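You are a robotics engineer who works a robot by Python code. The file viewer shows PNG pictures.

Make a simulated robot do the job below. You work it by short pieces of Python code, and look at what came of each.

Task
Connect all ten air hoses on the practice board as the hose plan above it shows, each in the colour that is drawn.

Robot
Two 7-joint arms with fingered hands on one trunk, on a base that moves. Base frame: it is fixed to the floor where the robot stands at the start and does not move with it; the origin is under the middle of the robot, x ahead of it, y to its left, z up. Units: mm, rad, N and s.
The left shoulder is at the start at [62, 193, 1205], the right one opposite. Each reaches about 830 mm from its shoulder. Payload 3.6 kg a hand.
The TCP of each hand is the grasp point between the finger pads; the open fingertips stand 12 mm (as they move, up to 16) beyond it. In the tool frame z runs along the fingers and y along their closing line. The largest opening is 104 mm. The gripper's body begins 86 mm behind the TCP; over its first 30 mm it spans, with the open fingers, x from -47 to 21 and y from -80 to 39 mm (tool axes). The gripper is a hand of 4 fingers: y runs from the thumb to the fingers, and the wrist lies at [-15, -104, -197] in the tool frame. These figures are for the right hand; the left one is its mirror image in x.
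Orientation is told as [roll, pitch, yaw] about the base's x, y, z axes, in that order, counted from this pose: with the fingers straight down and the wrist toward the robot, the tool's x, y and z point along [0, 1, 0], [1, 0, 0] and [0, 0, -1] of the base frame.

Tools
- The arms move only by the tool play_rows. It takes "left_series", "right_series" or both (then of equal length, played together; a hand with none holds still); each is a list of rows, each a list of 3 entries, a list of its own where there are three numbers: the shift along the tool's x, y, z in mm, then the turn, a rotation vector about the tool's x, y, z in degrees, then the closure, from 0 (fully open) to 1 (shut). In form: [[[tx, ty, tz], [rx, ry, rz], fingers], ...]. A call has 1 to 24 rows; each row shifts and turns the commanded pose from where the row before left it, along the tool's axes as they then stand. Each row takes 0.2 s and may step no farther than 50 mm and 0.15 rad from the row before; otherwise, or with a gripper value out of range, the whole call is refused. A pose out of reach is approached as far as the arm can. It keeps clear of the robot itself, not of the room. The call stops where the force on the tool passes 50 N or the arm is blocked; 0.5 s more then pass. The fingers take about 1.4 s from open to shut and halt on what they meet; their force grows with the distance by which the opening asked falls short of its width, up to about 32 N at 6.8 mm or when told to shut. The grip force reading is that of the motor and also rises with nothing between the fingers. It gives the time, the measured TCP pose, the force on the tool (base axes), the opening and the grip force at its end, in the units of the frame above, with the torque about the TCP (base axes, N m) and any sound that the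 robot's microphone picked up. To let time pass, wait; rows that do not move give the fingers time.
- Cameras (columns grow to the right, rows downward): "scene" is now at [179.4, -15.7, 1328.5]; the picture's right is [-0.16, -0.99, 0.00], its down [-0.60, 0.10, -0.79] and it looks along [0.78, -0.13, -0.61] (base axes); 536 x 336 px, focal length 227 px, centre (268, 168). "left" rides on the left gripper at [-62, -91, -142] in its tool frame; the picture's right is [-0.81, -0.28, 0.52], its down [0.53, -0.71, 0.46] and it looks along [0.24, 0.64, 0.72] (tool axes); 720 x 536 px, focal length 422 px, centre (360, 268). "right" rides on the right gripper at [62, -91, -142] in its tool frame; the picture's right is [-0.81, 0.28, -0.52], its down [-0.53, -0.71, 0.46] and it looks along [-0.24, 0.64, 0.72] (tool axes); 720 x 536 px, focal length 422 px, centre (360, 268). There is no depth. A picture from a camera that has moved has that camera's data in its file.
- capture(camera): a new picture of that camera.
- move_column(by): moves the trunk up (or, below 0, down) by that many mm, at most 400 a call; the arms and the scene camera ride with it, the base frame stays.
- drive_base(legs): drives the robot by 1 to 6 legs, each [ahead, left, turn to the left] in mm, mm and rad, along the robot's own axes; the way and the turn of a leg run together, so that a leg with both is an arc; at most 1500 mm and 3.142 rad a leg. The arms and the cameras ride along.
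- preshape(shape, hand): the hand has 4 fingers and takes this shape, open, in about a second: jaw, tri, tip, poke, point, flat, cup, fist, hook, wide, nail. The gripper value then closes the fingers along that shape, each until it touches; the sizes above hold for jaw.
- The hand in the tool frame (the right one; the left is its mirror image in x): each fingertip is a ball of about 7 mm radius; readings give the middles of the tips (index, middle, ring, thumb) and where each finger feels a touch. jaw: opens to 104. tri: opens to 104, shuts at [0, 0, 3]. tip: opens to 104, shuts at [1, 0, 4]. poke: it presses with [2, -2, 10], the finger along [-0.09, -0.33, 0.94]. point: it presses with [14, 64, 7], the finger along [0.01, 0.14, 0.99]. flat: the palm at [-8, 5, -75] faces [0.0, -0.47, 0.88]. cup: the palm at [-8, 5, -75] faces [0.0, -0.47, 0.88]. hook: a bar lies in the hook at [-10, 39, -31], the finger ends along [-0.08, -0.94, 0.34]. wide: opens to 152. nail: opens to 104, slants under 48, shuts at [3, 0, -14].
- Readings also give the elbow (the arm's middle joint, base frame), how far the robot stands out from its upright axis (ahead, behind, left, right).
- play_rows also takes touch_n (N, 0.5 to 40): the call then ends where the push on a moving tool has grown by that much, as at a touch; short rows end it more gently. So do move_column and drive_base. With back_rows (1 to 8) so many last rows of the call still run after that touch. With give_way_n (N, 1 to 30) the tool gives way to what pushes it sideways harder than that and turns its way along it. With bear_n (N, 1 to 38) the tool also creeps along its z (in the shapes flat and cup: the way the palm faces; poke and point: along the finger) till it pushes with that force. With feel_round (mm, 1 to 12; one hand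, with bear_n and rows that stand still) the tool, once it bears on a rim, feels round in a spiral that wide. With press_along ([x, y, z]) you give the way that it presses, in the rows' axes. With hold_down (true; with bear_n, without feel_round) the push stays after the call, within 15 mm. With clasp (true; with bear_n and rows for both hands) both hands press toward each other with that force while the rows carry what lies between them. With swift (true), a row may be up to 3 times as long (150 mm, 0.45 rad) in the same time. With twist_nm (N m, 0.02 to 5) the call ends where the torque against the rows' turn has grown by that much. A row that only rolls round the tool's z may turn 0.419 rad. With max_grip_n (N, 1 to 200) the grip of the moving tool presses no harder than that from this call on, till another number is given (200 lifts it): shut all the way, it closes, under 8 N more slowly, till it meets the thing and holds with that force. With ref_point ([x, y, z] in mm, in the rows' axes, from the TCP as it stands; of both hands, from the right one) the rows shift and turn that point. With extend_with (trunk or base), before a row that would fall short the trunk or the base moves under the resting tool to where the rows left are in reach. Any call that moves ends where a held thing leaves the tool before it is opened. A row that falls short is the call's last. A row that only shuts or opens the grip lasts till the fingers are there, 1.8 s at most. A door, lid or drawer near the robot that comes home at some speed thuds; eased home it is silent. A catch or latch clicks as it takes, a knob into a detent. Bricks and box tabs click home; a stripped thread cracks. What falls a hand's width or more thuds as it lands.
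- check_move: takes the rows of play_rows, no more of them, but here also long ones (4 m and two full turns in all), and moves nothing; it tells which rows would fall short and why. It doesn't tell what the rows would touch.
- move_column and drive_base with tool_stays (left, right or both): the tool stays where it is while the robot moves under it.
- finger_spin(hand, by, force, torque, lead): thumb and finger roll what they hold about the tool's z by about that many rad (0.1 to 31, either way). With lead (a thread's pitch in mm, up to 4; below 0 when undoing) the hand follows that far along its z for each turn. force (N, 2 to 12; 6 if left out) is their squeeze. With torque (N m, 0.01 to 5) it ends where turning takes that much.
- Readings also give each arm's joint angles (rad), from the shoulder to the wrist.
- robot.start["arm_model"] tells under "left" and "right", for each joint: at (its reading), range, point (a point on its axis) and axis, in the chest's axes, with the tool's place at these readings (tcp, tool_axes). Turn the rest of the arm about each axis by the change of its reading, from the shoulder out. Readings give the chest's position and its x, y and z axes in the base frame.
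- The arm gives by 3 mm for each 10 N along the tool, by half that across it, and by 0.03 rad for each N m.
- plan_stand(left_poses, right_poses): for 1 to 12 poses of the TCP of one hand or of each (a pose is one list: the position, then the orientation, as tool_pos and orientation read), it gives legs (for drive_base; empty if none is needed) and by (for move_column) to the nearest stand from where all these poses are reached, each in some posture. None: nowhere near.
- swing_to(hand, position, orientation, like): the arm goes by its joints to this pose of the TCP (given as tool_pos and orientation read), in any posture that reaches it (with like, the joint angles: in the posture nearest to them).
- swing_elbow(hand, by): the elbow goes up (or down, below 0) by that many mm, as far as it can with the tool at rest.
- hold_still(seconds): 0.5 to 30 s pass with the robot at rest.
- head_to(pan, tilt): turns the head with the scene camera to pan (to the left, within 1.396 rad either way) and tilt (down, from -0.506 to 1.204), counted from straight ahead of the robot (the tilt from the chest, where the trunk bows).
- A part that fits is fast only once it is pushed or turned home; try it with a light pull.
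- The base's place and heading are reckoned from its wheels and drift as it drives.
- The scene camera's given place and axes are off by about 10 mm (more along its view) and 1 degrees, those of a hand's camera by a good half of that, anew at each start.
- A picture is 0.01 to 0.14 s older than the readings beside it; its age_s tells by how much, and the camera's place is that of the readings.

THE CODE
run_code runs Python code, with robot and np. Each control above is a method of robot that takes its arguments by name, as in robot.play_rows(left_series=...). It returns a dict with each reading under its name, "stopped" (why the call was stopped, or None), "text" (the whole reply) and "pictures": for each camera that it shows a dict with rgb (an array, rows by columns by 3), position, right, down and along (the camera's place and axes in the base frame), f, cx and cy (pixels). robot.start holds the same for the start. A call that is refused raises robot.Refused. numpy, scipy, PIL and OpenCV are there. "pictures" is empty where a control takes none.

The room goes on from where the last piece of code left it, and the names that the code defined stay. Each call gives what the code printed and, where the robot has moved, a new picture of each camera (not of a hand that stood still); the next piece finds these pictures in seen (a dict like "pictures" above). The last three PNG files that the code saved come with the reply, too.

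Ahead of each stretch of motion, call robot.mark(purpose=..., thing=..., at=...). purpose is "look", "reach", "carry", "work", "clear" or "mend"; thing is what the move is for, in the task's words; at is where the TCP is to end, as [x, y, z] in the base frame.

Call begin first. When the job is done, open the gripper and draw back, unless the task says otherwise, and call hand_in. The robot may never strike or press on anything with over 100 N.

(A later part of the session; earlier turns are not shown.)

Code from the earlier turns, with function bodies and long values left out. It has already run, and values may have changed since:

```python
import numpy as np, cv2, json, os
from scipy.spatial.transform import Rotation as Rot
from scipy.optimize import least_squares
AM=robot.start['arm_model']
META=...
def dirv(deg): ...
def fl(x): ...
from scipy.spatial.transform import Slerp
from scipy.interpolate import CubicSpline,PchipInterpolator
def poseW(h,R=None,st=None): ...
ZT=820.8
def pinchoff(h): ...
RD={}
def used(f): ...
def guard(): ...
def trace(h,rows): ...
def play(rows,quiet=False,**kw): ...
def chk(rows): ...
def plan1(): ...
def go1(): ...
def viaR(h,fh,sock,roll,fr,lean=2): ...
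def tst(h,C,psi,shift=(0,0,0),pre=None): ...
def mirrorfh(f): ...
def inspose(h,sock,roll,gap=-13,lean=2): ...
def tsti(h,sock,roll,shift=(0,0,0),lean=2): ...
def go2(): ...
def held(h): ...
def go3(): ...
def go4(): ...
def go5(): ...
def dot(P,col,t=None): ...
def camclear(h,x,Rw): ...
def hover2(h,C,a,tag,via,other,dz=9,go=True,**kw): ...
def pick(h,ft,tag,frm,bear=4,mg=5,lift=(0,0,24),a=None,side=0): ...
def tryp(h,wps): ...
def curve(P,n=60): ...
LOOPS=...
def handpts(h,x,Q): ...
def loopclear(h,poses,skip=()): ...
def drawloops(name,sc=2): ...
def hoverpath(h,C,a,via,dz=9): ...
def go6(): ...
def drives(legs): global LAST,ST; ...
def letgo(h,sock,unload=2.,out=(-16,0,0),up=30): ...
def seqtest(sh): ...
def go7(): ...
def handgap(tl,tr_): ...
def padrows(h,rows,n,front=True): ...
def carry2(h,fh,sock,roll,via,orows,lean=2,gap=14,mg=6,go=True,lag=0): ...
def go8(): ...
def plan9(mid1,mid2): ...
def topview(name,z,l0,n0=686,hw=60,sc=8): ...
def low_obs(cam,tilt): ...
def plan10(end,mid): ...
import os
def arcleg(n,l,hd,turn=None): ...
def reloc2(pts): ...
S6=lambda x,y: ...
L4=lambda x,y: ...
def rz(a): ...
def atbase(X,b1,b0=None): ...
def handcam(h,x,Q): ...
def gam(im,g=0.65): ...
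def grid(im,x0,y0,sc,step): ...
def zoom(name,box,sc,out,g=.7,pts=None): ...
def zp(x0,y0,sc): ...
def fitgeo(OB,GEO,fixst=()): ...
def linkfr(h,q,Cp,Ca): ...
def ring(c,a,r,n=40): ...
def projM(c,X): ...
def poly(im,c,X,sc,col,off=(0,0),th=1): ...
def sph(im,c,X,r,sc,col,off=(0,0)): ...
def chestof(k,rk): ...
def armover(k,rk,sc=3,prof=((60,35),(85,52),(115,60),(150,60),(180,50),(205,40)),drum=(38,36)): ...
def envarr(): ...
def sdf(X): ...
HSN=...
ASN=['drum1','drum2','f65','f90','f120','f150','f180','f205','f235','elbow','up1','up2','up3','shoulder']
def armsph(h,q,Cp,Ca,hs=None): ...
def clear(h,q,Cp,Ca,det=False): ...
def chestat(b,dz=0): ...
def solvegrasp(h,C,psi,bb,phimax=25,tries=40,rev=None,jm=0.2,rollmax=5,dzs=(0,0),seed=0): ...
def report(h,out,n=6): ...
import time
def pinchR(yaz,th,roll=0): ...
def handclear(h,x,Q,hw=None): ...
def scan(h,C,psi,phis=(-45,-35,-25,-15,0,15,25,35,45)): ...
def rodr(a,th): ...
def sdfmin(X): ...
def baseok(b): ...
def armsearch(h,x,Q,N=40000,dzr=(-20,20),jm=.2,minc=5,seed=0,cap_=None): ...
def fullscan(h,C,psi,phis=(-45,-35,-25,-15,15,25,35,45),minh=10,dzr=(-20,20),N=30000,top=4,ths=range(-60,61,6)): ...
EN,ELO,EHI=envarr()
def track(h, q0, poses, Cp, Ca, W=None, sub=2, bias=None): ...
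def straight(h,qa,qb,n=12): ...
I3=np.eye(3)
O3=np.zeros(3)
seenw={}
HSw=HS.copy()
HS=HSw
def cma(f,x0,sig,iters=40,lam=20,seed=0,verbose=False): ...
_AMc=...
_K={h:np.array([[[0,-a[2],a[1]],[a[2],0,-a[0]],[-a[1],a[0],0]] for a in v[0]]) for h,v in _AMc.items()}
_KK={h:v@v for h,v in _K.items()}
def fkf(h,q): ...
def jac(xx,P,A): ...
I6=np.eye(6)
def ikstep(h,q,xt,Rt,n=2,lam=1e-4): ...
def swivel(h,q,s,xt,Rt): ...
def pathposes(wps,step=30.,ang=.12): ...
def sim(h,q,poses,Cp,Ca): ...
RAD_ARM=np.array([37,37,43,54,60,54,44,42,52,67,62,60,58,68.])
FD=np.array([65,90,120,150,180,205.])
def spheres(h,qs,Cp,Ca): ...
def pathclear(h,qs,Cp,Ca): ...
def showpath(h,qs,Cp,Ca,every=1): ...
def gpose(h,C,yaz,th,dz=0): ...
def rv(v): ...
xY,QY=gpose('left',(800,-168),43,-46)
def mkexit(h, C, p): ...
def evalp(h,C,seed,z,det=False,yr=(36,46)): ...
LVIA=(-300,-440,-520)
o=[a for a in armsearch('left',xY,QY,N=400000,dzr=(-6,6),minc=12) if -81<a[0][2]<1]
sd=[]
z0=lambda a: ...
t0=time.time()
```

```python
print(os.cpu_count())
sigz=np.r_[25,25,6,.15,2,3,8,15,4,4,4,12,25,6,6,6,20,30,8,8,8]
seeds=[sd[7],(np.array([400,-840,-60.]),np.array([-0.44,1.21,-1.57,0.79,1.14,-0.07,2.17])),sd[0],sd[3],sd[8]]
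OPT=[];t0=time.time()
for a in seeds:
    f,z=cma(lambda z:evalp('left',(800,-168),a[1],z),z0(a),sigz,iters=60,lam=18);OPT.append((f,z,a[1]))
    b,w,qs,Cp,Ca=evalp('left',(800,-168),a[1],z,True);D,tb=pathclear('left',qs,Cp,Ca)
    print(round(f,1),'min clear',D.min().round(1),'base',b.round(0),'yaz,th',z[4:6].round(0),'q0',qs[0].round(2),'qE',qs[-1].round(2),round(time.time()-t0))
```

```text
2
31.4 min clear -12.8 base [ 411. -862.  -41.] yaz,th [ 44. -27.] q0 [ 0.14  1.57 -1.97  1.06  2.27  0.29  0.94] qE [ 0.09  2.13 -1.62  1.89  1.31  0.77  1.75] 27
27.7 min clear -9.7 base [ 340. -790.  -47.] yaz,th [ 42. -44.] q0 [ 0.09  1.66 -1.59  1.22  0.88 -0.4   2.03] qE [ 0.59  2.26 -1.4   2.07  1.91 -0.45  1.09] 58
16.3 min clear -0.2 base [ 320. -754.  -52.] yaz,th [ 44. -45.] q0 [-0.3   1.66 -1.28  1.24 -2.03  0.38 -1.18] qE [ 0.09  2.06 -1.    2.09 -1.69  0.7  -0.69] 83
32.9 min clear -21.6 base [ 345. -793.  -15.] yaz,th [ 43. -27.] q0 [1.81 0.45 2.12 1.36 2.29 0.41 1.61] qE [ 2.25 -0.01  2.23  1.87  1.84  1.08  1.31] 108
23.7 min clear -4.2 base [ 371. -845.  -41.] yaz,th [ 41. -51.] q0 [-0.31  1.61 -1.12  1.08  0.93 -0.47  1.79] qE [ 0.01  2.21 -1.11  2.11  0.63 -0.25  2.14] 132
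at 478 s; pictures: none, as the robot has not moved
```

```python
f,z,s=OPT[2];b,w,qs,Cp,Ca=evalp('left',(800,-168),s,z,True);print([x[0].round(0) for x in w]);showpath('left',qs,Cp,Ca)
# frozen arm, robot translated: best clearance at each depth over sideways shift
def slide(h,b,q,dls,dzs=22):
    Cp,Ca=chestat(b);X,r=spheres(h,[q],Cp,Ca);X=X[0]+[0,0,dzs];nm=HSN+ASN
    for dl in dls:
        best=None
        for dn in range(-200,30,4):
            D=sdf(X+[dn,dl,0])-r[:,None];D[:17,0]=99
            if best is None or min(D.min(),45)>best[0]: i,j=np.unravel_index(D.argmin(),D.shape);best=(min(D.min(),45),dn,nm[i],EN[j])
        print(dl,best[1:],round(best[0]),end=' | ')
    print()
for a in seeds[:3]:
    Cp,Ca=chestat(a[0]);q,e=ikstep('left',a[1],Ca.T@(xY-Cp),Ca.T@QY,6);print(a[0].round(0),q.round(2));slide('left',a[0],q,range(0,-401,-50))
```

```text
[array([ 792., -159.,  820.]), array([ 792., -159.,  842.]), array([ 782., -300.,  831.]), array([ 802., -440.,  852.]), array([ 764., -520.,  824.])]
0 tcp [ 792. -159.  820.] elb [ 759. -494. 1200.] q [-0.3   1.66 -1.28  1.24 -2.03  0.38 -1.18] f235/board 0 elbow/board 1 f120/board 2 tb 1.6
1 tcp [ 792. -160.  842.] elb [ 767. -505. 1216.] q [-0.32  1.73 -1.32  1.3  -2.04  0.33 -1.13] f120/board 6 f150/board 10 f235/board 11 tb 23.7
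2 tcp [ 790. -181.  840.] elb [ 771. -513. 1225.] q [-0.3   1.77 -1.3   1.38 -2.05  0.37 -1.1 ] f120/board 8 f150/board 13 f90/board 15 tb 21.9
3 tcp [ 787. -219.  836.] elb [ 777. -525. 1240.] q [-0.27  1.83 -1.26  1.51 -2.08  0.45 -1.06] f120/board 10 f90/board 16 tip_j/board 17 tb 18.0
4 tcp [ 784. -262.  833.] elb [ 781. -536. 1254.] q [-0.24  1.89 -1.2   1.64 -2.08  0.55 -1.03] tip_j/board 15 f120/board 18 f90/board 20 tb 14.4
5 tcp [ 782. -300.  831.] elb [ 784. -545. 1265.] q [-0.22  1.93 -1.13  1.73 -2.05  0.64 -1.02] tip_j/board 14 f120/frame 20 f150/frame 22 tb 12.7
6 tcp [ 785. -334.  834.] elb [ 785. -553. 1276.] q [-0.19  1.97 -1.08  1.83 -2.08  0.73 -0.93] f120/frame 11 f150/frame 15 tip_j/board 16 tb 16.8
7 tcp [ 791. -369.  840.] elb [ 786. -562. 1288.] q [-0.17  2.01 -1.02  1.92 -2.08  0.83 -0.87] tip_j/footR 1 f120/frame 7 ttip/footR 8 tb 22.0
8 tcp [ 797. -403.  847.] elb [ 786. -569. 1297.] q [-0.15  2.05 -0.94  1.99 -2.06  0.92 -0.83] f120/frame 7 ttip/footR 7 f150/frame 12 tb 27.8
9 tcp [ 801. -431.  851.] elb [ 786. -573. 1301.] q [-0.14  2.06 -0.87  2.04 -2.05  1.01 -0.78] f120/frame 8 f150/frame 13 itip/footR 13 tb 31.1
10 tcp [ 801. -454.  851.] elb [ 784. -573. 1308.] q [-0.1   2.07 -0.85  2.06 -1.97  1.   -0.77] f120/frame 6 f150/frame 11 f90/frame 12 tb 33.2
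11 tcp [ 796. -475.  848.] elb [ 780. -570. 1315.] q [-0.05  2.09 -0.86  2.06 -1.87  0.94 -0.77] f120/frame 3 cam/lock 8 cam/door 8 tb 34.5
12 tcp [ 788. -493.  842.] elb [ 776. -565. 1319.] q [ 0.01  2.08 -0.89  2.06 -1.78  0.87 -0.76] cam/lock 3 cam/door 3 f120/frame 4 tb 26.7
13 tcp [ 777. -508.  834.] elb [ 773. -558. 1320.] q [ 0.05  2.08 -0.94  2.08 -1.72  0.79 -0.73] cam/door 2 cam/lock 5 f120/frame 8 tb 15.9
14 tcp [ 764. -520.  824.] elb [ 769. -550. 1318.] q [ 0.09  2.06 -1.    2.09 -1.69  0.7  -0.69] cam/frame 4 cam/door 7 f120/frame 15 tb 2.5
[ 388. -838.  -60.] [-0.28  1.24 -1.9   0.84  2.46  0.09  1.01]
0 (4, 'elbow', 'frame') 17 | -50 (-20, 'tip_j', 'board') 0 | -100 (-28, 'tip_j', 'board') -8 | -150 (-28, 'tip_j', 'board') -8 | -200 (-200, 'back2', 'loopK') 12 | -250 (-200, 'ipip', 'comp') 32 | -300 (-200, 'ipip', 'footR') 35 | -350 (-200, 'ipip', 'footR') 45 | -400 (-200, 'itip', 'bench') 45 | 
[ 400. -840.  -60.] [-0.8   1.21 -1.02  0.87  0.61 -0.14  2.46]
0 (8, 'elbow', 'frame') 17 | -50 (-4, 'elbow', 'handle') 12 | -100 (-24, 'tip_j', 'board') -4 | -150 (-24, 'elbow', 'handle') -5 | -200 (-200, 'back2', 'loopK') 12 | -250 (-200, 'ipip', 'comp') 32 | -300 (-200, 'ipip', 'footR') 35 | -350 (-200, 'ipip', 'footR') 45 | -400 (-200, 'itip', 'bench') 45 | 
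[ 449. -833.  -30.] [-0.64  1.86 -0.86  1.45 -2.59  0.56 -0.83]
0 (4, 'elbow', 'frame') 21 | -50 (-12, 'drum2', 'board') 8 | -100 (-12, 'drum2', 'board') 8 | -150 (-24, 'elbow', 'handle') -6 | -200 (-200, 'back2', 'loopK') 12 | -250 (-200, 'ipip', 'comp') 32 | -300 (-200, 'ipip', 'footR') 35 | -350 (-200, 'ipip', 'footR') 45 | -400 (-200, 'itip', 'bench') 45 |
at 478 s; pictures: none, as the robot has not moved
```

```python
from scipy.sparse import lil_matrix
def trajopt(h,C,psi,b0,q0,end,NK=14,tgt=30.,phimax=45,dz0=0.,dzr=(-.5,.5),wn=60.,nfev=60,Q0=None,hdr=None,fixbase=False,jm=.28,sense=None,ws=4.,verbose=False):
    rgq=np.array(AM[h]['range']);C3=np.array([C[0],C[1],ZT+8]);a=dirv(psi);hs=HS[:,:3]*[1 if h=='left' else -1,1,1];rr=np.r_[HS[:,3],RAD_ARM];po=pinchoff(h);end=np.array(end,float)
    if Q0 is None:
        Cp,Ca=chestat(b0,dz0);x,Q,P,A=fkf(h,q0);x=Cp+Ca@x;Q=Ca@Q;sg=np.sign(end[1]-C[1]);lm=-470 if sg<0 else 430
        w=[(x,Q),(x+[0,0,25],Q),(np.array([805,lm+sg*-60,x[2]+70]),Q),(np.array([770,lm,x[2]+110]),rz(20*sg)@Q),(end,rz(40*sg)@Q)];ps=pathposes(w,step=10)
        qs,_=sim(h,q0,ps,Cp,Ca);Q0=qs[np.r_[0,np.linspace(2,len(qs)-1,NK-1).round().astype(int)]]
    NK=len(Q0)
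    def res(z):
        b=np.array([z[0]*100,z[1]*100,z[2]*57.3]);Cp,Ca=chestat(b,z[3]*100);qs=z[4:].reshape(NK,7);X=[];T=[];Ns=[];Qs=[]
        for q in qs:
            x,Q,P,A=fkf(h,q);f=P[5]-P[4];f/=np.linalg.norm(f);T.append(Cp+Ca@(x+Q@po));Qs.append(Ca@Q);Ns.append(np.linalg.svd(jac(x,P,A))[2][-1])
            X.append(np.vstack([x+hs@Q.T,P[5]+A[5]*14,P[5]-A[5]*14,P[5]-FD[:,None]*f,(P[4]+P[3])/2,P[3],P[2]+np.array([[.66],[.33],[0]])*(P[3]-P[2]),P[1]]))
        X=Cp+np.array(X)@Ca.T;T=np.array(T);D=sdf(X.reshape(-1,3)).reshape(NK,len(rr),-1)-rr[None,:,None];tb=np.delete(D[:,:17,0],[0,11],1);D[:,:17,0]=99
        D[:,:,0]+=8;D[:,:,1:3]+=6;hg=np.maximum(0,tgt-D.min(2));r1=hg**2/25+hg*.15;mg=np.minimum(qs-rgq[:,0],rgq[:,1]-qs);mg[:,3]-=.15;mg[:,1]-=.15
        dq=np.diff(qs,axis=0);out=[]
        for k in range(NK):
            o=[r1[k],60*np.maximum(0,jm-mg[k]),[3*max(0,(1. if k==0 else 18)-tb[k].min())]]
            if k<NK-1:
                Nm=Ns[k]+Ns[k+1]*np.sign(Ns[k]@Ns[k+1]);Nm/=np.linalg.norm(Nm);Nm*=np.sign(Nm@SG[k]) if SG else 1
                o+=[[wn*(Nm@dq[k])],ws*dq[k],[.5*max(0,np.linalg.norm(T[k+1]-T[k])-58)],[60*max(0,np.abs(dq[k]).max()-.25)]]
                if not SG: sgs.append(Nm)
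            else: o+=[np.zeros(10)]
            out.append(np.concatenate(o))
        y=Qs[0][:,1];n,l,an=b[0],b[1],z[2];bk=[]
        for f_,s_ in [(45,200),(45,-200),(45,0),(-260,170),(-260,-170),(-100,215),(-100,-215)]:
            pn=n+f_*np.cos(an)-s_*np.sin(an);pl=l+f_*np.sin(an)+s_*np.cos(an);bk+=[max(0,min(pn-290,pl+530)),max(0,pn-795)]
        bk+=[max(0,300-np.hypot(n-L[0],l-L[1])) for L in [(366,-454),(870,-454),(620,-454),(371,408),(371,500)]]+[max(0,n-580)]
        g=np.r_[3*(T[0]-C3),200*y[2],200*max(0,abs(y@a)-np.sin(np.radians(phimax))),(T[1]-T[0]-[0,0,24])*[.6,.6,1.5],40*Rot.from_matrix(Qs[0].T@Qs[1]).as_rotvec()]
        return np.r_[np.concatenate(out),g,(T[-1]-end)*[.25,.06,.04],np.array(bk)*.5]
    z0=np.r_[b0[0]/100,b0[1]/100,b0[2]/57.3,dz0/100,Q0.ravel()];SG=[];sgs=[];r0=res(z0);SG=sgs[:];per=len(rr)+7+1+10
    S=lil_matrix((len(r0),len(z0)),dtype=int);S[:,:4]=1
    for k in range(NK): S[k*per:(k+1)*per,4+7*k:4+7*min(NK,k+2)]=1
    o=NK*per;S[o:o+11,4:18]=1;S[o+11:o+14,-7:]=1
    lo=np.full(len(z0),-np.inf);hi=-lo;lo[3],hi[3]=dzr[0]/100,dzr[1]/100
    if hdr: lo[2],hi[2]=hdr[0]/57.3,hdr[1]/57.3
    if fixbase: lo[:3]=z0[:3]-1e-4;hi[:3]=z0[:3]+1e-4
    z0=np.clip(z0,lo+1e-6,hi-1e-6)
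    so=least_squares(res,z0,jac_sparsity=S,bounds=(lo,hi),max_nfev=nfev,tr_solver='lsmr',tr_options=dict(atol=1e-9,btol=1e-9,maxiter=600));z=so.x
    b=np.array([z[0]*100,z[1]*100,z[2]*57.3]);qs=z[4:].reshape(NK,7);Cp,Ca=chestat(b,z[3]*100);D,tb=pathclear(h,qs,Cp,Ca);x,Q,P,A=fkf(h,qs[0]);Q=Ca@Q
    print('cost',round(so.cost),'min clear',D[:,:,3:].min().round(1),'rail',D[:,:,:3].min().round(1),'base',b.round(0),'dz',round(z[3]*100),'yaz',round(np.degrees(np.arctan2(Q[1,1],Q[0,1]))),'tilt',round(np.degrees(np.arccos(-Q[2,2]))),'q0',qs[0].round(2),'qE',qs[-1].round(2),'miss',so.fun[o:o+3].round(1))
    return dict(cost=so.cost,b=b,dz=z[3]*100,qs=qs,Cp=Cp,Ca=Ca,h=h)
TR=[];t0=time.time()
for a in seeds:
    Cp,Ca=chestat(a[0]);q,e=ikstep('left',a[1],Ca.T@(xY-Cp),Ca.T@QY,6)
    TR.append(trajopt('left',(800,-168),-90,a[0],q,(640,-540,1000),nfev=80));print('   ',round(time.time()-t0))
```

```text
cost 83 min clear 20.5 rail 16.4 base [ 384. -878.  -46.] dz 0 yaz 47 tilt 55 q0 [ 0.39  1.35 -2.3   0.69  2.03 -0.28  1.13] qE [ 0.15  1.63 -2.29  2.09  1.83  1.73 -0.14] miss [ 1.7 -0.4  0.7]
    13
cost 5611 min clear 6.5 rail 34.1 base [ 268. -648.  -73.] dz 0 yaz 46 tilt 38 q0 [-0.26  1.5  -1.75  1.16  0.71  0.15  2.82] qE [-0.97  2.23  0.04  2.21  0.9  -0.92  2.74] miss [ 12.3 -12.3  12.1]
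    19
cost 250 min clear 20.1 rail 18.9 base [ 327. -749.  -44.] dz 0 yaz 46 tilt 48 q0 [-1.03  1.91 -0.66  1.3  -1.79  0.38 -1.26] qE [-0.54  1.9  -0.16  2.1  -1.23  1.66  0.14] miss [ 2.1 -2.1  2.5]
    35
cost 3070 min clear 12.5 rail 12.0 base [ 366. -877.  -26.] dz 0 yaz 40 tilt 57 q0 [ 1.54  0.84  2.4   0.98  1.95 -0.12  1.59] qE [1.15 0.03 1.8  2.32 2.62 1.78 0.96] miss [ 5.2 -7.2  5.8]
    45
cost 1781 min clear 15.6 rail 20.9 base [ 296. -719.  -54.] dz 0 yaz 47 tilt 48 q0 [-1.08  1.76 -0.64  1.22  1.59 -0.36  1.66] qE [-0.16  2.32  0.14  2.22  2.26 -1.57  2.42] miss [ 4.  -6.8  6.9]
    60
at 478 s; pictures: none, as the robot has not moved
```

```python
t0=time.time();T0_=TR[0]
TY=trajopt('left',(800,-168),-90,T0_['b'],None,(640,-540,1000),Q0=T0_['qs'],nfev=150,tgt=32)
showpath('left',TY['qs'],TY['Cp'],TY['Ca'])
for q in TY['qs']:
    x,Q,P,A=linkfr('left',q,TY['Cp'],TY['Ca']);print('pinch',(x+Q@pinchoff('left')).round(0),'wrist',P[5].round(0),'z',Q[:,2].round(2),'y',Q[:,1].round(2))
print(time.time()-t0)
for ph in (40,35):
    trajopt('left',(800,-168),-90,TY['b'],None,(640,-540,1000),Q0=TY['qs'],nfev=80,phimax=ph)
for hdr in [(-35,-30),(-20,-15)]:
    trajopt('left',(800,-168),-90,TY['b'],None,(640,-540,1000),Q0=TY['qs'],nfev=80,hdr=hdr)
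trajopt('left',(800,-168),-90,TY['b'],None,(640,-540,1000),Q0=TY['qs'],nfev=80,dzr=(-150,95));
```

```text
cost 117 min clear 21.4 rail 17.5 base [ 386. -879.  -46.] dz 0 yaz 47 tilt 55 q0 [ 0.4   1.35 -2.3   0.7   2.03 -0.29  1.12] qE [ 0.16  1.63 -2.29  2.09  1.83  1.72 -0.14] miss [ 2.3 -0.7  1. ]
0 tcp [ 792. -159.  823.] elb [ 765. -564. 1117.] q [ 0.4   1.35 -2.3   0.7   2.03 -0.29  1.12] cam/bench 17 f120/board 21 tip_j/board 24 tb 1.2
1 tcp [ 793. -158.  846.] elb [ 769. -559. 1143.] q [ 0.33  1.44 -2.16  0.74  2.22 -0.3   0.86] f120/board 26 tip_j/board 27 drum2/wall 27 tb 23.9
2 tcp [ 794. -194.  840.] elb [ 778. -560. 1180.] q [ 0.32  1.57 -2.05  0.91  2.49 -0.24  0.59] f235/frame 28 f120/wall 28 f120/board 28 tb 18.0
3 tcp [ 795. -255.  846.] elb [ 780. -562. 1237.] q [ 0.47  1.76 -2.01  1.16  2.6  -0.25  0.33] f235/frame 27 elbow/frame 28 f120/board 28 tb 18.8
4 tcp [ 796. -315.  852.] elb [ 771. -565. 1282.] q [ 0.53  1.91 -1.92  1.38  2.52 -0.23  0.16] f120/board 26 back1/wall 27 tip_j/board 27 tb 19.4
5 tcp [ 805. -373.  846.] elb [ 769. -576. 1312.] q [ 0.46  2.01 -1.84  1.66  2.49  0.04  0.12] ttip/footR 26 f120/frame 27 f120/board 27 tb 18.8
6 tcp [ 810. -426.  869.] elb [ 771. -601. 1349.] q [ 0.34  2.14 -1.74  1.92  2.5   0.28  0.03] itip/footR 24 idip/footR 25 drum2/board 27 tb 45.4
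7 tcp [ 810. -445.  864.] elb [ 777. -605. 1346.] q [ 0.3   2.13 -1.73  2.03  2.55  0.5  -0.06] itip/footR 25 idip/footR 27 drum2/board 31 tb 45.0
8 tcp [ 813. -439.  876.] elb [ 778. -606. 1346.] q [ 0.28  2.13 -1.76  2.09  2.56  0.7  -0.15] elbow/frame 30 ipip/wall 31 tip_j/board 31 tb 60.3
9 tcp [ 816. -438.  873.] elb [ 778. -601. 1338.] q [ 0.29  2.1  -1.78  2.09  2.55  0.79 -0.19] elbow/frame 29 ipip/wall 30 tip_j/board 30 tb 58.7
10 tcp [ 804. -459.  841.] elb [ 778. -581. 1302.] q [ 0.36  1.98 -1.88  2.09  2.46  0.99 -0.13] itip/footR 27 elbow/frame 29 palm2/board 31 tb 26.8
11 tcp [ 751. -478.  832.] elb [ 781. -571. 1268.] q [ 0.33  1.85 -2.05  2.11  2.2   1.25 -0.12] elbow/frame 26 rtip/board 30 f120/board 30 tb 18.0
12 tcp [ 693. -486.  831.] elb [ 780. -562. 1225.] q [ 0.26  1.7  -2.19  2.09  2.06  1.51 -0.16] elbow/frame 27 f120/board 29 f150/board 32 tb 18.0
13 tcp [ 646. -508.  859.] elb [ 776. -557. 1205.] q [ 0.16  1.63 -2.29  2.09  1.83  1.72 -0.14] f150/board 31 elbow/frame 31 f120/board 36 tb 46.4
pinch [ 801. -168.  829.] wrist [ 834. -337.  950.] z [-0.61  0.55 -0.58] y [ 0.68  0.74 -0.01]
pinch [ 802. -167.  853.] wrist [ 842. -329.  983.] z [-0.62  0.5  -0.6 ] y [ 0.65  0.76 -0.05]
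pinch [ 803. -201.  849.] wrist [ 839. -337. 1006.] z [-0.59  0.35 -0.73] y [ 0.61  0.78 -0.12]
pinch [ 804. -260.  856.] wrist [ 840. -362. 1037.] z [-0.59  0.2  -0.78] y [ 0.61  0.75 -0.27]
pinch [ 805. -320.  862.] wrist [ 836. -396. 1056.] z [-0.6   0.16 -0.78] y [ 0.69  0.59 -0.41]
pinch [ 812. -378.  858.] wrist [ 808. -441. 1060.] z [-0.47  0.17 -0.86] y [ 0.82  0.45 -0.36]
pinch [ 815. -432.  882.] wrist [ 784. -488. 1083.] z [-0.36  0.22 -0.91] y [ 0.9   0.31 -0.29]
pinch [ 814. -451.  877.] wrist [ 761. -507. 1073.] z [-0.26  0.26 -0.93] y [ 0.95  0.25 -0.2 ]
pinch [ 815. -446.  888.] wrist [ 741. -512. 1074.] z [-0.16  0.35 -0.92] y [ 0.98  0.18 -0.1 ]
pinch [ 817. -446.  885.] wrist [ 732. -512. 1066.] z [-0.11  0.38 -0.92] y [ 0.99  0.13 -0.06]
pinch [ 804. -466.  854.] wrist [ 700. -514. 1032.] z [-0.01  0.3  -0.95] y [1.   0.1  0.02]
pinch [ 749. -484.  845.] wrist [ 641. -502. 1025.] z [ 0.04  0.25 -0.97] y [ 0.99 -0.11  0.01]
pinch [ 691. -491.  844.] wrist [ 584. -488. 1026.] z [ 0.06  0.21 -0.98] y [ 0.97 -0.24  0.01]
pinch [ 644. -511.  874.] wrist [ 544. -472. 1055.] z [ 0.05  0.07 -1.  ] y [ 0.94 -0.35  0.02]
8.731984376907349
cost 168 min clear 18.3 rail 15.1 base [ 385. -881.  -46.] dz 0 yaz 44 tilt 56 q0 [ 0.38  1.34 -2.32  0.7   1.93 -0.25  1.2 ] qE [ 0.16  1.65 -2.3   2.09  1.77  1.69 -0.14] miss [ 3.1 -0.2  2. ]
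cost 351 min clear 16.2 rail 13.8 base [ 376. -872.  -48.] dz 0 yaz 42 tilt 58 q0 [ 0.38  1.34 -2.34  0.74  1.79 -0.23  1.33] qE [ 0.16  1.63 -2.3   2.09  1.76  1.7  -0.13] miss [ 4.9 -0.3  3.6]
cost 19789 min clear -20.4 rail 10.0 base [ 455. -952.  -35.] dz 0 yaz 46 tilt 55 q0 [ 0.38  1.34 -2.19  0.59  1.67 -0.25  1.28] qE [ 0.47  1.87 -2.33  2.15  2.19  1.15 -0.7 ] miss [ 1.3 -6.2  2.1]
cost 186760 min clear -53.7 rail 14.8 base [ 342. -825.  -19.] dz 0 yaz 40 tilt 58 q0 [ 0.58  0.89 -2.92 -0.79  2.82 -1.13  0.34] qE [ 0.33  1.89 -1.87  2.44  1.7   1.72  0.04] miss [ -8.9 -32.6  37.5]
cost 68 min clear 21.0 rail 16.7 base [ 387. -883.  -45.] dz -6 yaz 47 tilt 55 q0 [ 0.4   1.37 -2.3   0.71  1.98 -0.28  1.15] qE [ 0.16  1.68 -2.3   2.09  1.72  1.68 -0.14] miss [ 1.6 -0.2  0.6]
at 478 s; pictures: none, as the robot has not moved
```

```python
print({k:round(float(np.linalg.norm(np.diff(C,axis=0),axis=1).sum())) for k,C in LOOPS.items()})
for k,C in LOOPS.items(): print(k,C.min(0).round(0),C.max(0).round(0))
def trajopt2(h,C,psi,b0,Q0,via,tgt=30.,phimax=45,dz0=0.,dzr=(-.5,.5),wn=60.,nfev=60,hdr=None,fixbase=False,jm=.28,ws=4.,stepmax=70,extra=None,lowend=False,quiet=False,bbox=None):
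    # via: list of (knot, point, weights); extra(qs,T,Qs)-> residuals on first/last knots
    rgq=np.array(AM[h]['range']);C3=np.array([C[0],C[1],ZT+8]);a=dirv(psi);hs=HS[:,:3]*[1 if h=='left' else -1,1,1];rr=np.r_[HS[:,3],RAD_ARM];po=pinchoff(h);NK=len(Q0)
    VP=np.zeros((NK,3));VW=np.zeros((NK,3))
    for k,p,w in via: VP[k]=p;VW[k]=w
    def res(z):
        b=np.array([z[0]*100,z[1]*100,z[2]*57.3]);Cp,Ca=chestat(b,z[3]*100);qs=z[4:].reshape(NK,7);X=[];T=[];Js=[];Qs=[]
        for q in qs:
            x,Q,P,A=fkf(h,q);f=P[5]-P[4];f/=np.linalg.norm(f);T.append(x+Q@po);Qs.append(Ca@Q);Js.append(jac(x,P,A))
            X.append(np.vstack([x+hs@Q.T,P[5]+A[5]*14,P[5]-A[5]*14,P[5]-FD[:,None]*f,(P[4]+P[3])/2,P[3],P[2]+np.array([[.66],[.33],[0]])*(P[3]-P[2]),P[1]]))
        Ns=np.linalg.svd(np.array(Js))[2][:,-1];X=Cp+np.array(X)@Ca.T;T=Cp+np.array(T)@Ca.T;D=sdf(X.reshape(-1,3)).reshape(NK,len(rr),-1)-rr[None,:,None];tb=np.delete(D[:,:17,0],[0,11],1).min(1);D[:,:17,0]=99
        D[:,:,0]+=8;D[:,:,1:3]+=6;hg=np.maximum(0,tgt-D.min(2));r1=hg**2/25+hg*.15;mg=np.minimum(qs-rgq[:,0],rgq[:,1]-qs);mg[:,3]-=.15;mg[:,1]-=.15
        dq=np.diff(qs,axis=0);Nm=Ns[:-1]+Ns[1:]*np.sign((Ns[:-1]*Ns[1:]).sum(1))[:,None];Nm/=np.linalg.norm(Nm,axis=1)[:,None]
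        if not SG: SG.append(Nm.copy())
        Nm*=np.sign((Nm*SG[0]).sum(1))[:,None];need=np.full(NK,18.);need[0]=1
        if lowend: need[-1]=1
        M=np.c_[wn*(Nm*dq).sum(1),ws*dq,.5*np.maximum(0,np.linalg.norm(np.diff(T,axis=0),axis=1)-stepmax),60*np.maximum(0,np.abs(dq).max(1)-.25)]
        out=np.c_[r1,60*np.maximum(0,jm-mg),3*np.maximum(0,need-tb),(T-VP)*VW,np.vstack([M,np.zeros(10)])]
        y=Qs[0][:,1];n,l,an=b[0],b[1],z[2];bk=[]
        for f_,s_ in [(45,200),(45,-200),(45,0),(-260,170),(-260,-170),(-100,215),(-100,-215)]:
            pn=n+f_*np.cos(an)-s_*np.sin(an);pl=l+f_*np.sin(an)+s_*np.cos(an);bk+=[max(0,min(pn-290,pl+530)),max(0,pn-795)]
        bk+=[max(0,300-np.hypot(n-L[0],l-L[1])) for L in [(366,-454),(870,-454),(620,-454),(371,408),(371,500)]]+[max(0,n-580)]
        g=np.r_[3*(T[0]-C3),200*y[2],200*max(0,abs(y@a)-np.sin(np.radians(phimax))),(T[1]-T[0]-[0,0,24])*[.6,.6,1.5],40*Rot.from_matrix(Qs[0].T@Qs[1]).as_rotvec()]
        e=30*(Qs[-1][2]-Qs[0][2]) if lowend else np.zeros(3)
        return np.r_[out.ravel(),g,e,np.array(bk)*.5]
    z0=np.r_[b0[0]/100,b0[1]/100,b0[2]/57.3,dz0/100,Q0.ravel()];SG=[];r0=res(z0);per=len(rr)+7+1+3+10
    S=lil_matrix((len(r0),len(z0)),dtype=int);S[:,:4]=1
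    for k in range(NK): S[k*per:(k+1)*per,4+7*k:4+7*min(NK,k+2)]=1
    o=NK*per;S[o:o+11,4:18]=1;S[o+11:o+14,-7:]=1;S[o+11:o+14,4:11]=1
    lo=np.full(len(z0),-np.inf);hi=-lo;lo[3],hi[3]=dzr[0]/100,dzr[1]/100
    if hdr: lo[2],hi[2]=hdr[0]/57.3,hdr[1]/57.3
    if bbox: lo[:2]=np.array(bbox[0])/100;hi[:2]=np.array(bbox[1])/100
    if fixbase: lo[:3]=z0[:3]-1e-3;hi[:3]=z0[:3]+1e-3
    sp=hi[:4]-lo[:4];sp[~np.isfinite(sp)]=1;z0[:4]=np.clip(z0[:4],lo[:4]+.2*sp*(sp<.3),hi[:4]-.2*sp*(sp<.3))
    fx=[i for i in range(4) if hi[i]-lo[i]<.02];zc=z0.copy();zc[fx]=(lo[fx]+hi[fx])/2;fr_=np.array([i for i in range(len(z0)) if i not in fx])
    def full(y): z=zc.copy();z[fr_]=y;return z
    so=least_squares(lambda y:res(full(y)),np.clip(zc[fr_],lo[fr_]+1e-6,hi[fr_]-1e-6),jac_sparsity=S.tocsc()[:,fr_],bounds=(lo[fr_],hi[fr_]),max_nfev=nfev,tr_solver='lsmr',tr_options=dict(atol=1e-9,btol=1e-9,maxiter=800));z=full(so.x)
    b=np.array([z[0]*100,z[1]*100,z[2]*57.3]);qs=z[4:].reshape(NK,7);Cp,Ca=chestat(b,z[3]*100);D,tb=pathclear(h,qs,Cp,Ca);x,Q,P,A=fkf(h,qs[0]);Q=Ca@Q
    if not quiet: print('cost',round(so.cost),'min clear',D[:,:,3:].min().round(1),'rail',D[:,:,1:3].min().round(1),'base',b.round(0),'dz',round(z[3]*100),'yaz',round(np.degrees(np.arctan2(Q[1,1],Q[0,1]))),'tilt',round(np.degrees(np.arccos(-Q[2,2]))),'q0',qs[0].round(2),'qE',qs[-1].round(2),'miss',so.fun[o:o+3].round(1))
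    return dict(cost=so.cost,b=b,dz=z[3]*100,qs=qs,Cp=Cp,Ca=Ca,h=h)
def grow(h,q0,b,pts,dz=0):
    # first guess: position-only following that keeps off the joint limits
    Cp,Ca=chestat(b,dz);rgq=np.array(AM[h]['range']);q=np.array(q0,float);out=[];po=pinchoff(h)
    for p in pts:
        for k in range(6):
            x,Q,P,A=fkf(h,q);t=x+Q@po;J=jac(t,P,A)[:3];Ji=J.T@np.linalg.inv(J@J.T+1e-3*I3);u=(q-rgq.mean(1))/((rgq[:,1]-rgq[:,0])/2)
            q=q+Ji@((Ca.T@(np.array(p,float)-Cp)-t)/300)+(np.eye(7)-Ji@J)@(-.15*u**7)
        out.append(q.copy())
    return np.array(out)
def knots(via,C):
    ks=[0,1]+[v[0] for v in via];P=np.array([[C[0],C[1],ZT+8],[C[0],C[1],ZT+32]]+[v[1] for v in via],float);return PchipInterpolator(ks,P)(np.arange(ks[-1]+1))
CK2=(829,-343);xK,QK=gpose('left',CK2,22,-42)
o=[a for a in armsearch('left',xK,QK,N=300000,dzr=(-8,8),minc=22) if -36<a[0][2]<1 and a[0][0]<330 and a[1][2]<0];sd=[]
for a in o:
    if not any(np.abs(a[1]-s[1]).max()<.8 for s in sd): sd.append(a)
for a in sd[:10]: print(a[0].round(0),a[1].round(2),round(a[3]),round(a[4],2),'elbow',linkfr('left',a[1],*chestat(a[0]))[2][3].round(0))
```

```text
{'Y1': 544, 'B2': 502, 'B1': 512, 'B3': 512, 'Y2': 489, 'K1': 467, 'B4': 509}
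Y1 [489. 210. 945.] [ 686.  345. 1080.]
B2 [491.  29. 850.] [686. 150. 980.]
B1 [545.  58. 830.] [686. 260. 893.]
B3 [ 497. -241.  850.] [686. -26. 980.]
Y2 [475. 159. 960.] [ 686.  215. 1080.]
K1 [ 470. -321.  980.] [ 686. -302. 1080.]
B4 [468. -81. 865.] [686.  15. 980.]
[  279. -1017.   -30.] [-0.08  1.45 -0.41  0.8   0.73 -0.47  0.92] 29 0.77 elbow [ 583. -616. 1149.]
[  305. -1041.   -20.] [ 1.27  1.42 -1.77  0.8   0.73 -0.47  0.92] 29 0.77 elbow [ 583. -616. 1149.]
[  287. -1050.   -30.] [ 1.09  1.43 -2.06  0.58 -1.93  0.22 -2.25] 29 0.5 elbow [ 618. -667. 1141.]
[  237. -1002.   -30.] [ 0.78  1.35 -1.21  0.56 -2.21  0.46 -2.46] 27 0.52 elbow [ 573. -630. 1120.]
[  261. -1014.   -30.] [ 0.14  1.36 -0.39  0.69 -2.43  0.52 -2.46] 27 0.44 elbow [ 566. -620. 1125.]
[  269. -1038.   -30.] [ 1.12  1.32 -2.2   0.45  1.56 -0.21  0.66] 27 0.37 elbow [ 611. -672. 1118.]
[  251. -1001.   -20.] [ 0.76  1.19 -0.55  0.69  0.43 -0.7   0.47] 24 0.66 elbow [ 535. -599. 1089.]
[ 202. -907.    0.] [ 1.64  0.54 -1.84  0.31 -2.31  0.74 -2.58] 23 0.28 elbow [ 525. -579. 1096.]
at 478 s; pictures: none, as the robot has not moved
```

```python
viaK=[(5,(810,-450,950),(.03,.03,.05)),(10,(770,-480,1230),(.05,.08,.08)),(14,(540,-450,1270),(.05,.1,.08)),(22,(390,-200,836),(.15,.04,1.5))]
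TK=[];t0=time.time()
for a in sd[:6]:
    b=a[0].copy();b[:2]+=[-25,70];Cp,Ca=chestat(b);q,e=ikstep('left',a[1],Ca.T@(xK-Cp),Ca.T@QK,8)
    Q0=grow('left',q,b,knots(viaK,CK2))
    TK.append(trajopt2('left',CK2,-96,b,Q0,viaK,phimax=28,nfev=70,lowend=True,stepmax=85));print('   ',round(time.time()-t0))
```

```text
cost 82 min clear 18.6 rail 17.5 base [  580. -1182.    15.] dz 0 yaz 22 tilt 44 q0 [ 1.11  1.2  -1.11  0.8   0.54 -0.34  0.28] qE [ 0.73  1.62 -1.82  0.96  0.43 -0.35  1.78] miss [-3.5  0.3  1.6]
    25
cost 223 min clear 18.7 rail 18.4 base [  332. -1045.    -4.] dz 0 yaz 22 tilt 42 q0 [ 1.46  1.17 -1.65  0.85  0.57 -0.65  0.74] qE [ 2.4   2.15 -2.28  0.98  0.82 -0.69  0.22] miss [-3.4 -0.3  0.4]
    41
cost 137 min clear 18.7 rail 18.0 base [ 140. -880.  -27.] dz 0 yaz 22 tilt 43 q0 [ 1.5   1.04 -1.9   0.44 -2.15  0.71 -2.43] qE [ 2.43  2.12 -2.3   0.72 -1.74  1.76 -1.45] miss [-3.7 -0.4  0.5]
    62
cost 79 min clear 18.7 rail 17.9 base [ 156. -907.  -25.] dz 0 yaz 22 tilt 43 q0 [ 1.36  1.08 -1.54  0.45 -2.36  0.71 -2.5 ] qE [ 2.68  2.15 -2.29  0.51 -2.59  0.71 -2.73] miss [-3.6 -0.2  0.4]
    83
cost 223 min clear 18.8 rail 18.1 base [ 207. -980.  -28.] dz 0 yaz 22 tilt 43 q0 [ 0.83  1.19 -0.65  0.46 -2.6   0.62 -2.71] qE [ 0.69  1.83 -2.04  1.74 -2.58  0.8  -0.83] miss [-3.8 -0.3  0.6]
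    91
cost 150 min clear 18.7 rail 18.7 base [ 154. -906.  -27.] dz 0 yaz 22 tilt 42 q0 [ 1.45  1.11 -1.88  0.45  1.04 -0.64  0.69] qE [ 2.69  2.16 -2.04  0.46  0.58 -1.    0.45] miss [-3.3 -0.5  0.3]
    109
at 478 s; pictures: none, as the robot has not moved
```

```python
t0=time.time();TK2=[]
for i,hdr in [(0,(-25,10)),(1,(-30,10))]:
    T=trajopt2('left',CK2,-96,TK[i]['b'],TK[i]['qs'],viaK,phimax=28,nfev=150,lowend=True,stepmax=85,bbox=((0,-1300),(400,-700)),hdr=hdr);TK2.append(T);print(time.time()-t0)
T=min(TK2,key=lambda t:t['cost']);showpath('left',T['qs'],T['Cp'],T['Ca'])
def listp(T):
    for k,q in enumerate(T['qs']):
        x,Q,P,A=linkfr(T['h'],q,T['Cp'],T['Ca']);print(k,'pinch',(x+Q@pinchoff(T['h'])).round(0),'wrist',P[5].round(0),'z',Q[:,2].round(2),'y',Q[:,1].round(2))
listp(T)
```

```text
cost 39029 min clear -15.6 rail -5.0 base [  396. -1197.    10.] dz 0 yaz -5 tilt 74 q0 [ 0.86  0.72  0.32  0.52 -0.43  0.23 -0.44] qE [ 0.78  1.46 -1.58  0.8   0.29 -0.5   1.38] miss [-193.   -99.1   32.7]
13.66841983795166
cost 223 min clear 18.7 rail 18.4 base [  332. -1045.    -4.] dz 0 yaz 22 tilt 42 q0 [ 1.46  1.17 -1.65  0.85  0.57 -0.65  0.74] qE [ 2.4   2.15 -2.28  0.98  0.82 -0.69  0.22] miss [-3.4 -0.3  0.4]
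15.171252965927124
0 tcp [ 824. -332.  820.] elb [ 550. -590. 1126.] q [ 1.46  1.17 -1.65  0.85  0.57 -0.65  0.74] tmcp/footR 18 ipip/wall 18 tmid/footR 24 tb 1.8
1 tcp [ 820. -333.  844.] elb [ 537. -580. 1140.] q [ 1.5   1.24 -1.64  0.97  0.52 -0.75  0.77] ipip/wall 23 link6/board 26 f90/board 28 tb 24.9
2 tcp [ 819. -364.  862.] elb [ 515. -567. 1159.] q [ 1.53  1.34 -1.58  1.15  0.63 -0.83  0.91] tip_j/footR 23 link6/board 28 flange/board 29 tb 42.5
3 tcp [ 815. -403.  892.] elb [ 480. -554. 1181.] q [ 1.57  1.48 -1.54  1.4   0.69 -0.87  0.94] palm2/board 28 flange/board 29 tip_j/board 31 tb 72.8
4 tcp [ 787. -432.  907.] elb [ 450. -548. 1196.] q [ 1.59  1.58 -1.52  1.59  0.74 -0.95  0.93] tip_j/board 28 palm2/board 29 palm/board 30 tb 90.7
5 tcp [ 787. -449.  942.] elb [ 433. -546. 1206.] q [ 1.63  1.65 -1.47  1.7   0.77 -1.    0.92] palm/board 36 rtip/board 37 palm2/board 40 tb 124.8
6 tcp [ 781. -451. 1009.] elb [ 403. -545. 1218.] q [ 1.7   1.75 -1.38  1.82  0.79 -1.08  0.87] rtip/board 28 palm/board 32 back2/board 39 tb 187.9
7 tcp [ 763. -468. 1052.] elb [ 378. -547. 1226.] q [ 1.74  1.83 -1.31  1.95  0.84 -1.15  0.82] rtip/board 28 back2/board 29 rkn/board 38 tb 229.1
8 tcp [ 769. -515. 1073.] elb [ 376. -547. 1226.] q [ 1.77  1.83 -1.25  2.07  0.89 -1.19  0.74] ipip/frame 51 idip/frame 60 ikn/frame 62 tb 254.3
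9 tcp [ 737. -464. 1136.] elb [ 346. -552. 1235.] q [ 1.79  1.93 -1.15  2.09  0.83 -1.23  0.52] rpip/board 28 rkn/board 33 rtip/board 33 tb 308.1
10 tcp [ 757. -479. 1217.] elb [ 344. -552. 1226.] q [ 1.92  1.92 -1.04  2.04  0.95 -1.2   0.65] rpip/board 28 rkn/board 30 back2/board 34 tb 379.3
11 tcp [ 707. -510. 1225.] elb [ 328. -555. 1224.] q [ 1.99  1.97 -0.93  2.08  1.19 -1.43  0.79] rpip/board 28 rkn/board 38 mpip/board 41 tb 398.7
12 tcp [ 653. -488. 1288.] elb [ 323. -557. 1230.] q [ 1.98  1.97 -0.7   2.08  1.11 -1.67  0.81] ipip/board 41 idip/board 45 mpip/board 53 tb 455.6
13 tcp [ 581. -457. 1322.] elb [ 285. -570. 1224.] q [ 2.04  2.08 -0.62  2.06  1.1  -1.73  0.79] itip/bench 99 idip/bench 99 ikn/bench 99 tb 484.9
14 tcp [ 567. -442. 1262.] elb [ 271. -576. 1216.] q [ 2.07  2.14 -0.78  2.    1.19 -1.73  0.74] itip/bench 99 idip/bench 99 ikn/bench 99 tb 436.1
15 tcp [ 556. -454. 1299.] elb [ 271. -576. 1203.] q [ 2.17  2.14 -0.68  1.93  1.32 -1.73  0.69] itip/bench 99 rtip/bench 99 idip/bench 99 tb 471.2
16 tcp [ 543. -413. 1248.] elb [ 270. -576. 1205.] q [ 2.13  2.15 -0.81  1.77  1.31 -1.73  0.57] itip/bench 99 rtip/bench 99 ikn/bench 99 tb 429.7
17 tcp [ 507. -360. 1191.] elb [ 273. -575. 1210.] q [ 2.08  2.15 -0.93  1.53  1.28 -1.73  0.46] itip/loopK 84 idip/loopK 90 ttip/loopK 97 tb 379.6
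18 tcp [ 451. -323. 1138.] elb [ 274. -574. 1213.] q [ 2.05  2.15 -1.04  1.28  1.25 -1.73  0.35] itip/loopK 27 idip/loopK 29 ipip/loopK 41 tb 318.7
19 tcp [ 419. -311. 1058.] elb [ 288. -568. 1199.] q [ 2.11  2.11 -1.26  1.03  1.29 -1.7   0.28] idip/loopK 29 back1/loopK 30 itip/loopK 33 tb 229.8
20 tcp [ 419. -269.  980.] elb [ 309. -562. 1170.] q [ 2.31  2.06 -1.49  0.76  1.29 -1.47  0.43] tip_j/loopK 41 ttip/loopK 43 cam/loopK 45 tb 152.1
21 tcp [ 398. -222.  905.] elb [ 339. -557. 1147.] q [ 2.54  2.   -1.78  0.49  1.22 -1.19  0.67] cam/loopK 25 cable/loopK 43 tip_j/loopK 51 tb 80.6
22 tcp [ 355. -216.  827.] elb [ 290. -577. 1128.] q [ 2.4   2.15 -2.28  0.98  0.82 -0.69  0.22] cam/loopK 25 drum1/loopK 27 flange/loopK 35 tb 5.8
0 pinch [ 828. -343.  829.] wrist [ 773. -484.  976.] z [-0.25  0.62 -0.74] y [0.93 0.38 0.  ]
1 pinch [ 823. -344.  853.] wrist [ 772. -491.  996.] z [-0.27  0.64 -0.72] y [0.91 0.4  0.02]
2 pinch [ 822. -373.  873.] wrist [ 766. -501. 1031.] z [-0.21  0.46 -0.86] y [0.84 0.54 0.08]
3 pinch [ 817. -410.  904.] wrist [ 745. -519. 1069.] z [-0.13  0.36 -0.92] y [0.84 0.53 0.09]
4 pinch [ 790. -439.  919.] wrist [ 720. -538. 1092.] z [-0.15  0.32 -0.94] y [0.85 0.53 0.04]
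5 pinch [ 789. -456.  955.] wrist [ 711. -550. 1126.] z [-0.1   0.3  -0.95] y [0.85 0.52 0.07]
6 pinch [ 782. -458. 1022.] wrist [ 691. -557. 1184.] z [-0.03  0.33 -0.94] y [0.85 0.51 0.15]
7 pinch [ 764. -475. 1064.] wrist [ 666. -574. 1223.] z [-0.    0.34 -0.94] y [0.86 0.49 0.18]
8 pinch [ 768. -523. 1086.] wrist [ 658. -608. 1244.] z [ 0.05  0.35 -0.94] y [0.92 0.36 0.18]
9 pinch [ 736. -475. 1146.] wrist [ 628. -594. 1283.] z [ 0.03  0.56 -0.83] y [0.93 0.3  0.23]
10 pinch [ 753. -488. 1229.] wrist [ 607. -587. 1343.] z [ 0.3   0.41 -0.86] y [0.8  0.38 0.46]
11 pinch [ 704. -515. 1238.] wrist [ 569. -596. 1379.] z [ 0.26  0.18 -0.95] y [0.74 0.59 0.32]
12 pinch [ 651. -495. 1301.] wrist [ 528. -611. 1427.] z [ 0.26  0.31 -0.92] y [0.6  0.69 0.4 ]
13 pinch [ 578. -464. 1334.] wrist [ 465. -601. 1448.] z [ 0.29  0.36 -0.89] y [0.43 0.78 0.45]
14 pinch [ 566. -448. 1276.] wrist [ 472. -563. 1424.] z [ 0.16  0.21 -0.96] y [0.49 0.83 0.26]
15 pinch [ 552. -459. 1313.] wrist [ 423. -555. 1448.] z [ 0.34  0.13 -0.93] y [0.51 0.8  0.3 ]
16 pinch [ 542. -415. 1262.] wrist [ 440. -497. 1427.] z [ 0.19  0.02 -0.98] y [0.52 0.84 0.12]
17 pinch [ 509. -361. 1205.] wrist [ 439. -425. 1394.] z [ 0.05 -0.11 -0.99] y [ 0.44  0.89 -0.08]
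18 pinch [ 454. -321. 1152.] wrist [ 413. -364. 1354.] z [-0.05 -0.25 -0.97] y [ 0.31  0.91 -0.25]
19 pinch [ 422. -306. 1072.] wrist [ 396. -312. 1281.] z [-0.07 -0.44 -0.9 ] y [ 0.21  0.87 -0.44]
20 pinch [ 418. -263.  994.] wrist [ 367. -280. 1198.] z [ 0.2  -0.43 -0.88] y [-0.03  0.9  -0.44]
21 pinch [ 396. -219.  919.] wrist [ 356. -270. 1120.] z [ 0.34 -0.25 -0.91] y [-0.37  0.85 -0.37]
22 pinch [ 364. -221.  837.] wrist [ 399. -336. 1010.] z [-0.55  0.2  -0.81] y [ 0.52  0.84 -0.14]
at 478 s; pictures: none, as the robot has not moved
```

```python
from scipy.interpolate import CubicSpline
def splposes(h,V,Qg,ns):
    # V: rows (pinch point, rotvec in degrees applied to Qg); ns: steps in each stretch
    T=np.r_[0,np.cumsum(ns)];tt=np.arange(T[-1]+1);W=PchipInterpolator(T,V)(tt);Rr=Rot.from_rotvec(np.radians(W[:,3:])).as_matrix()@Qg;po=pinchoff(h)
    return [(W[k,:3]-Rr[k]@po,Rr[k]) for k in range(len(tt))]
def basepen(b):
    n,l,an=b[0],b[1],np.radians(b[2]);bk=[]
    for f_,s_ in [(45,200),(45,-200),(45,0),(-260,170),(-260,-170),(-100,215),(-100,-215)]:
        pn=n+f_*np.cos(an)-s_*np.sin(an);pl=l+f_*np.sin(an)+s_*np.cos(an);bk+=[max(0,min(pn-290,pl+530)),max(0,pn-795)]
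    return np.array(bk+[max(0,300-np.hypot(n-L[0],l-L[1])) for L in [(366,-454),(870,-454),(620,-454),(371,408),(371,500)]]+[max(0,n-580)])
def splopt(h,C,yaz,th,b0,q0,V0,ns,sV,sb=(100,100,15),sg=(1.5,6),tgt=30.,jm=.25,nfev=25,dz=0.,sw0=0.,sws=1.,lift=22,cf=None):
    rgq=np.array(AM[h]['range']);V0=np.array(V0,float);sV=np.array(sV,float)*np.ones_like(V0);C3=np.array([C[0],C[1],ZT+8])
    z0=np.r_[b0,yaz,th,sw0,V0.ravel()];sz=np.r_[sb,sg,sws,sV.ravel()];fr_=sz>0
    def build(y):
        z=z0.copy();z[fr_]+=y*sz[fr_];b=z[:3];Cp,Ca=chestat(b,dz) if cf is None else cf;Qg=pinchR(z[3],z[4]);V=np.vstack([np.r_[C3,0,0,0],np.r_[C3+[0,0,lift],0,0,0],z[6:].reshape(-1,6)]);ps=splposes(h,V,Qg,[1]+list(ns))
        xt,Rt=Ca.T@(ps[0][0]-Cp),Ca.T@Qg;q,e=ikstep(h,np.array(q0),xt,Rt,5)
        xx,RR,P,A=fkf(h,q);N=np.linalg.svd(jac(xx,P,A))[2][-1]
        if not NS: NS.append(N)
        for i in range(4):
            N=N*np.sign(N@(NS[0] if i==0 else Np));Np=N;q,e=ikstep(h,q+N*z[5]/4,xt,Rt,2);xx,RR,P,A=fkf(h,q);N=np.linalg.svd(jac(xx,P,A))[2][-1]
        qs=[];es=[]
        for x,Q in ps: q,e=ikstep(h,q,Ca.T@(x-Cp),Ca.T@Q);qs.append(q);es.append(e)
        return dict(h=h,b=b,yaz=z[3],th=z[4],V=V,Qg=Qg,ps=ps,qs=np.array(qs),es=np.array(es),Cp=Cp,Ca=Ca,ns=[1]+list(ns),dz=dz)
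    def res(y):
        T=build(y);qs=T['qs'];D,tb=pathclear(h,qs,T['Cp'],T['Ca']);D[:,:,0]+=8;D[:,:,1:3]+=6;hg=np.maximum(0,tgt-D.min(2));mg=np.minimum(qs-rgq[:,0],rgq[:,1]-qs);mg[:,3]-=.15;mg[:,1]-=.15
        return np.r_[(hg**2/25+hg*.15).ravel(),40*np.maximum(0,jm-mg).ravel(),3*np.maximum(0,1-tb),np.maximum(0,T['es']-1.5),(30*np.maximum(0,np.abs(np.diff(qs,axis=0))-.25)).ravel(),basepen(T['b'])*.5,y]
    NS=[];so=least_squares(res,np.zeros(fr_.sum()),max_nfev=nfev,diff_step=None,x_scale=1.,jac=lambda y:(lambda r0:np.array([(res(y+.02*e)-r0)/.02 for e in np.eye(len(y))]).T)(res(y)));T=build(so.x);T['cost']=so.cost
    D,tb=pathclear(h,T['qs'],T['Cp'],T['Ca']);print('cost',round(so.cost),'min clear',D[:,:,3:].min().round(1),'rail',D[:,:,1:3].min().round(1),'base',T['b'].round(0),'yaz,th',round(T['yaz']),round(T['th']),'q0',T['qs'][0].round(2),'qE',T['qs'][-1].round(2),'margin',np.minimum(T['qs']-rgq[:,0],rgq[:,1]-T['qs']).min().round(2))
    return T
VK=[(815,-410,895,0,0,0),(790,-470,1000,0,0,0),(765,-490,1220,0,0,5),(560,-450,1270,0,0,25),(400,-370,1050,0,0,35),(385,-250,836,0,0,35)]
sVK=[(15,15,15,12,12,12),(20,15,30,15,15,15),(25,15,20,20,20,20),(30,15,15,25,25,25),(20,30,30,20,20,25),(10,30,0,0,0,25)]
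t0=time.time();SK=[]
for T in [TK2[1],TK[5]]:
    SK.append(splopt('left',CK2,22,-42,T['b'],T['qs'][0],VK,[2,3,4,5,5,5],sVK,nfev=18));print(time.time()-t0)
```

```text
cost 573 min clear 17.5 rail 16.0 base [  322. -1070.     4.] yaz,th 22 -42 q0 [ 1.49  0.75 -1.47  0.2   0.82 -0.45  0.19] qE [ 2.61  2.17 -2.39  1.25  0.31 -0.78  0.5 ] margin 0.17
8.239606380462646
cost 462 min clear 17.4 rail 18.2 base [ 216. -969.  -11.] yaz,th 22 -43 q0 [ 1.29  0.83 -0.7   0.4   0.16 -0.71  0.31] qE [ 1.7   2.01 -2.27  1.7   0.4  -1.05  1.44] margin 0.12
23.850536346435547
at 478 s; pictures: none, as the robot has not moved
```

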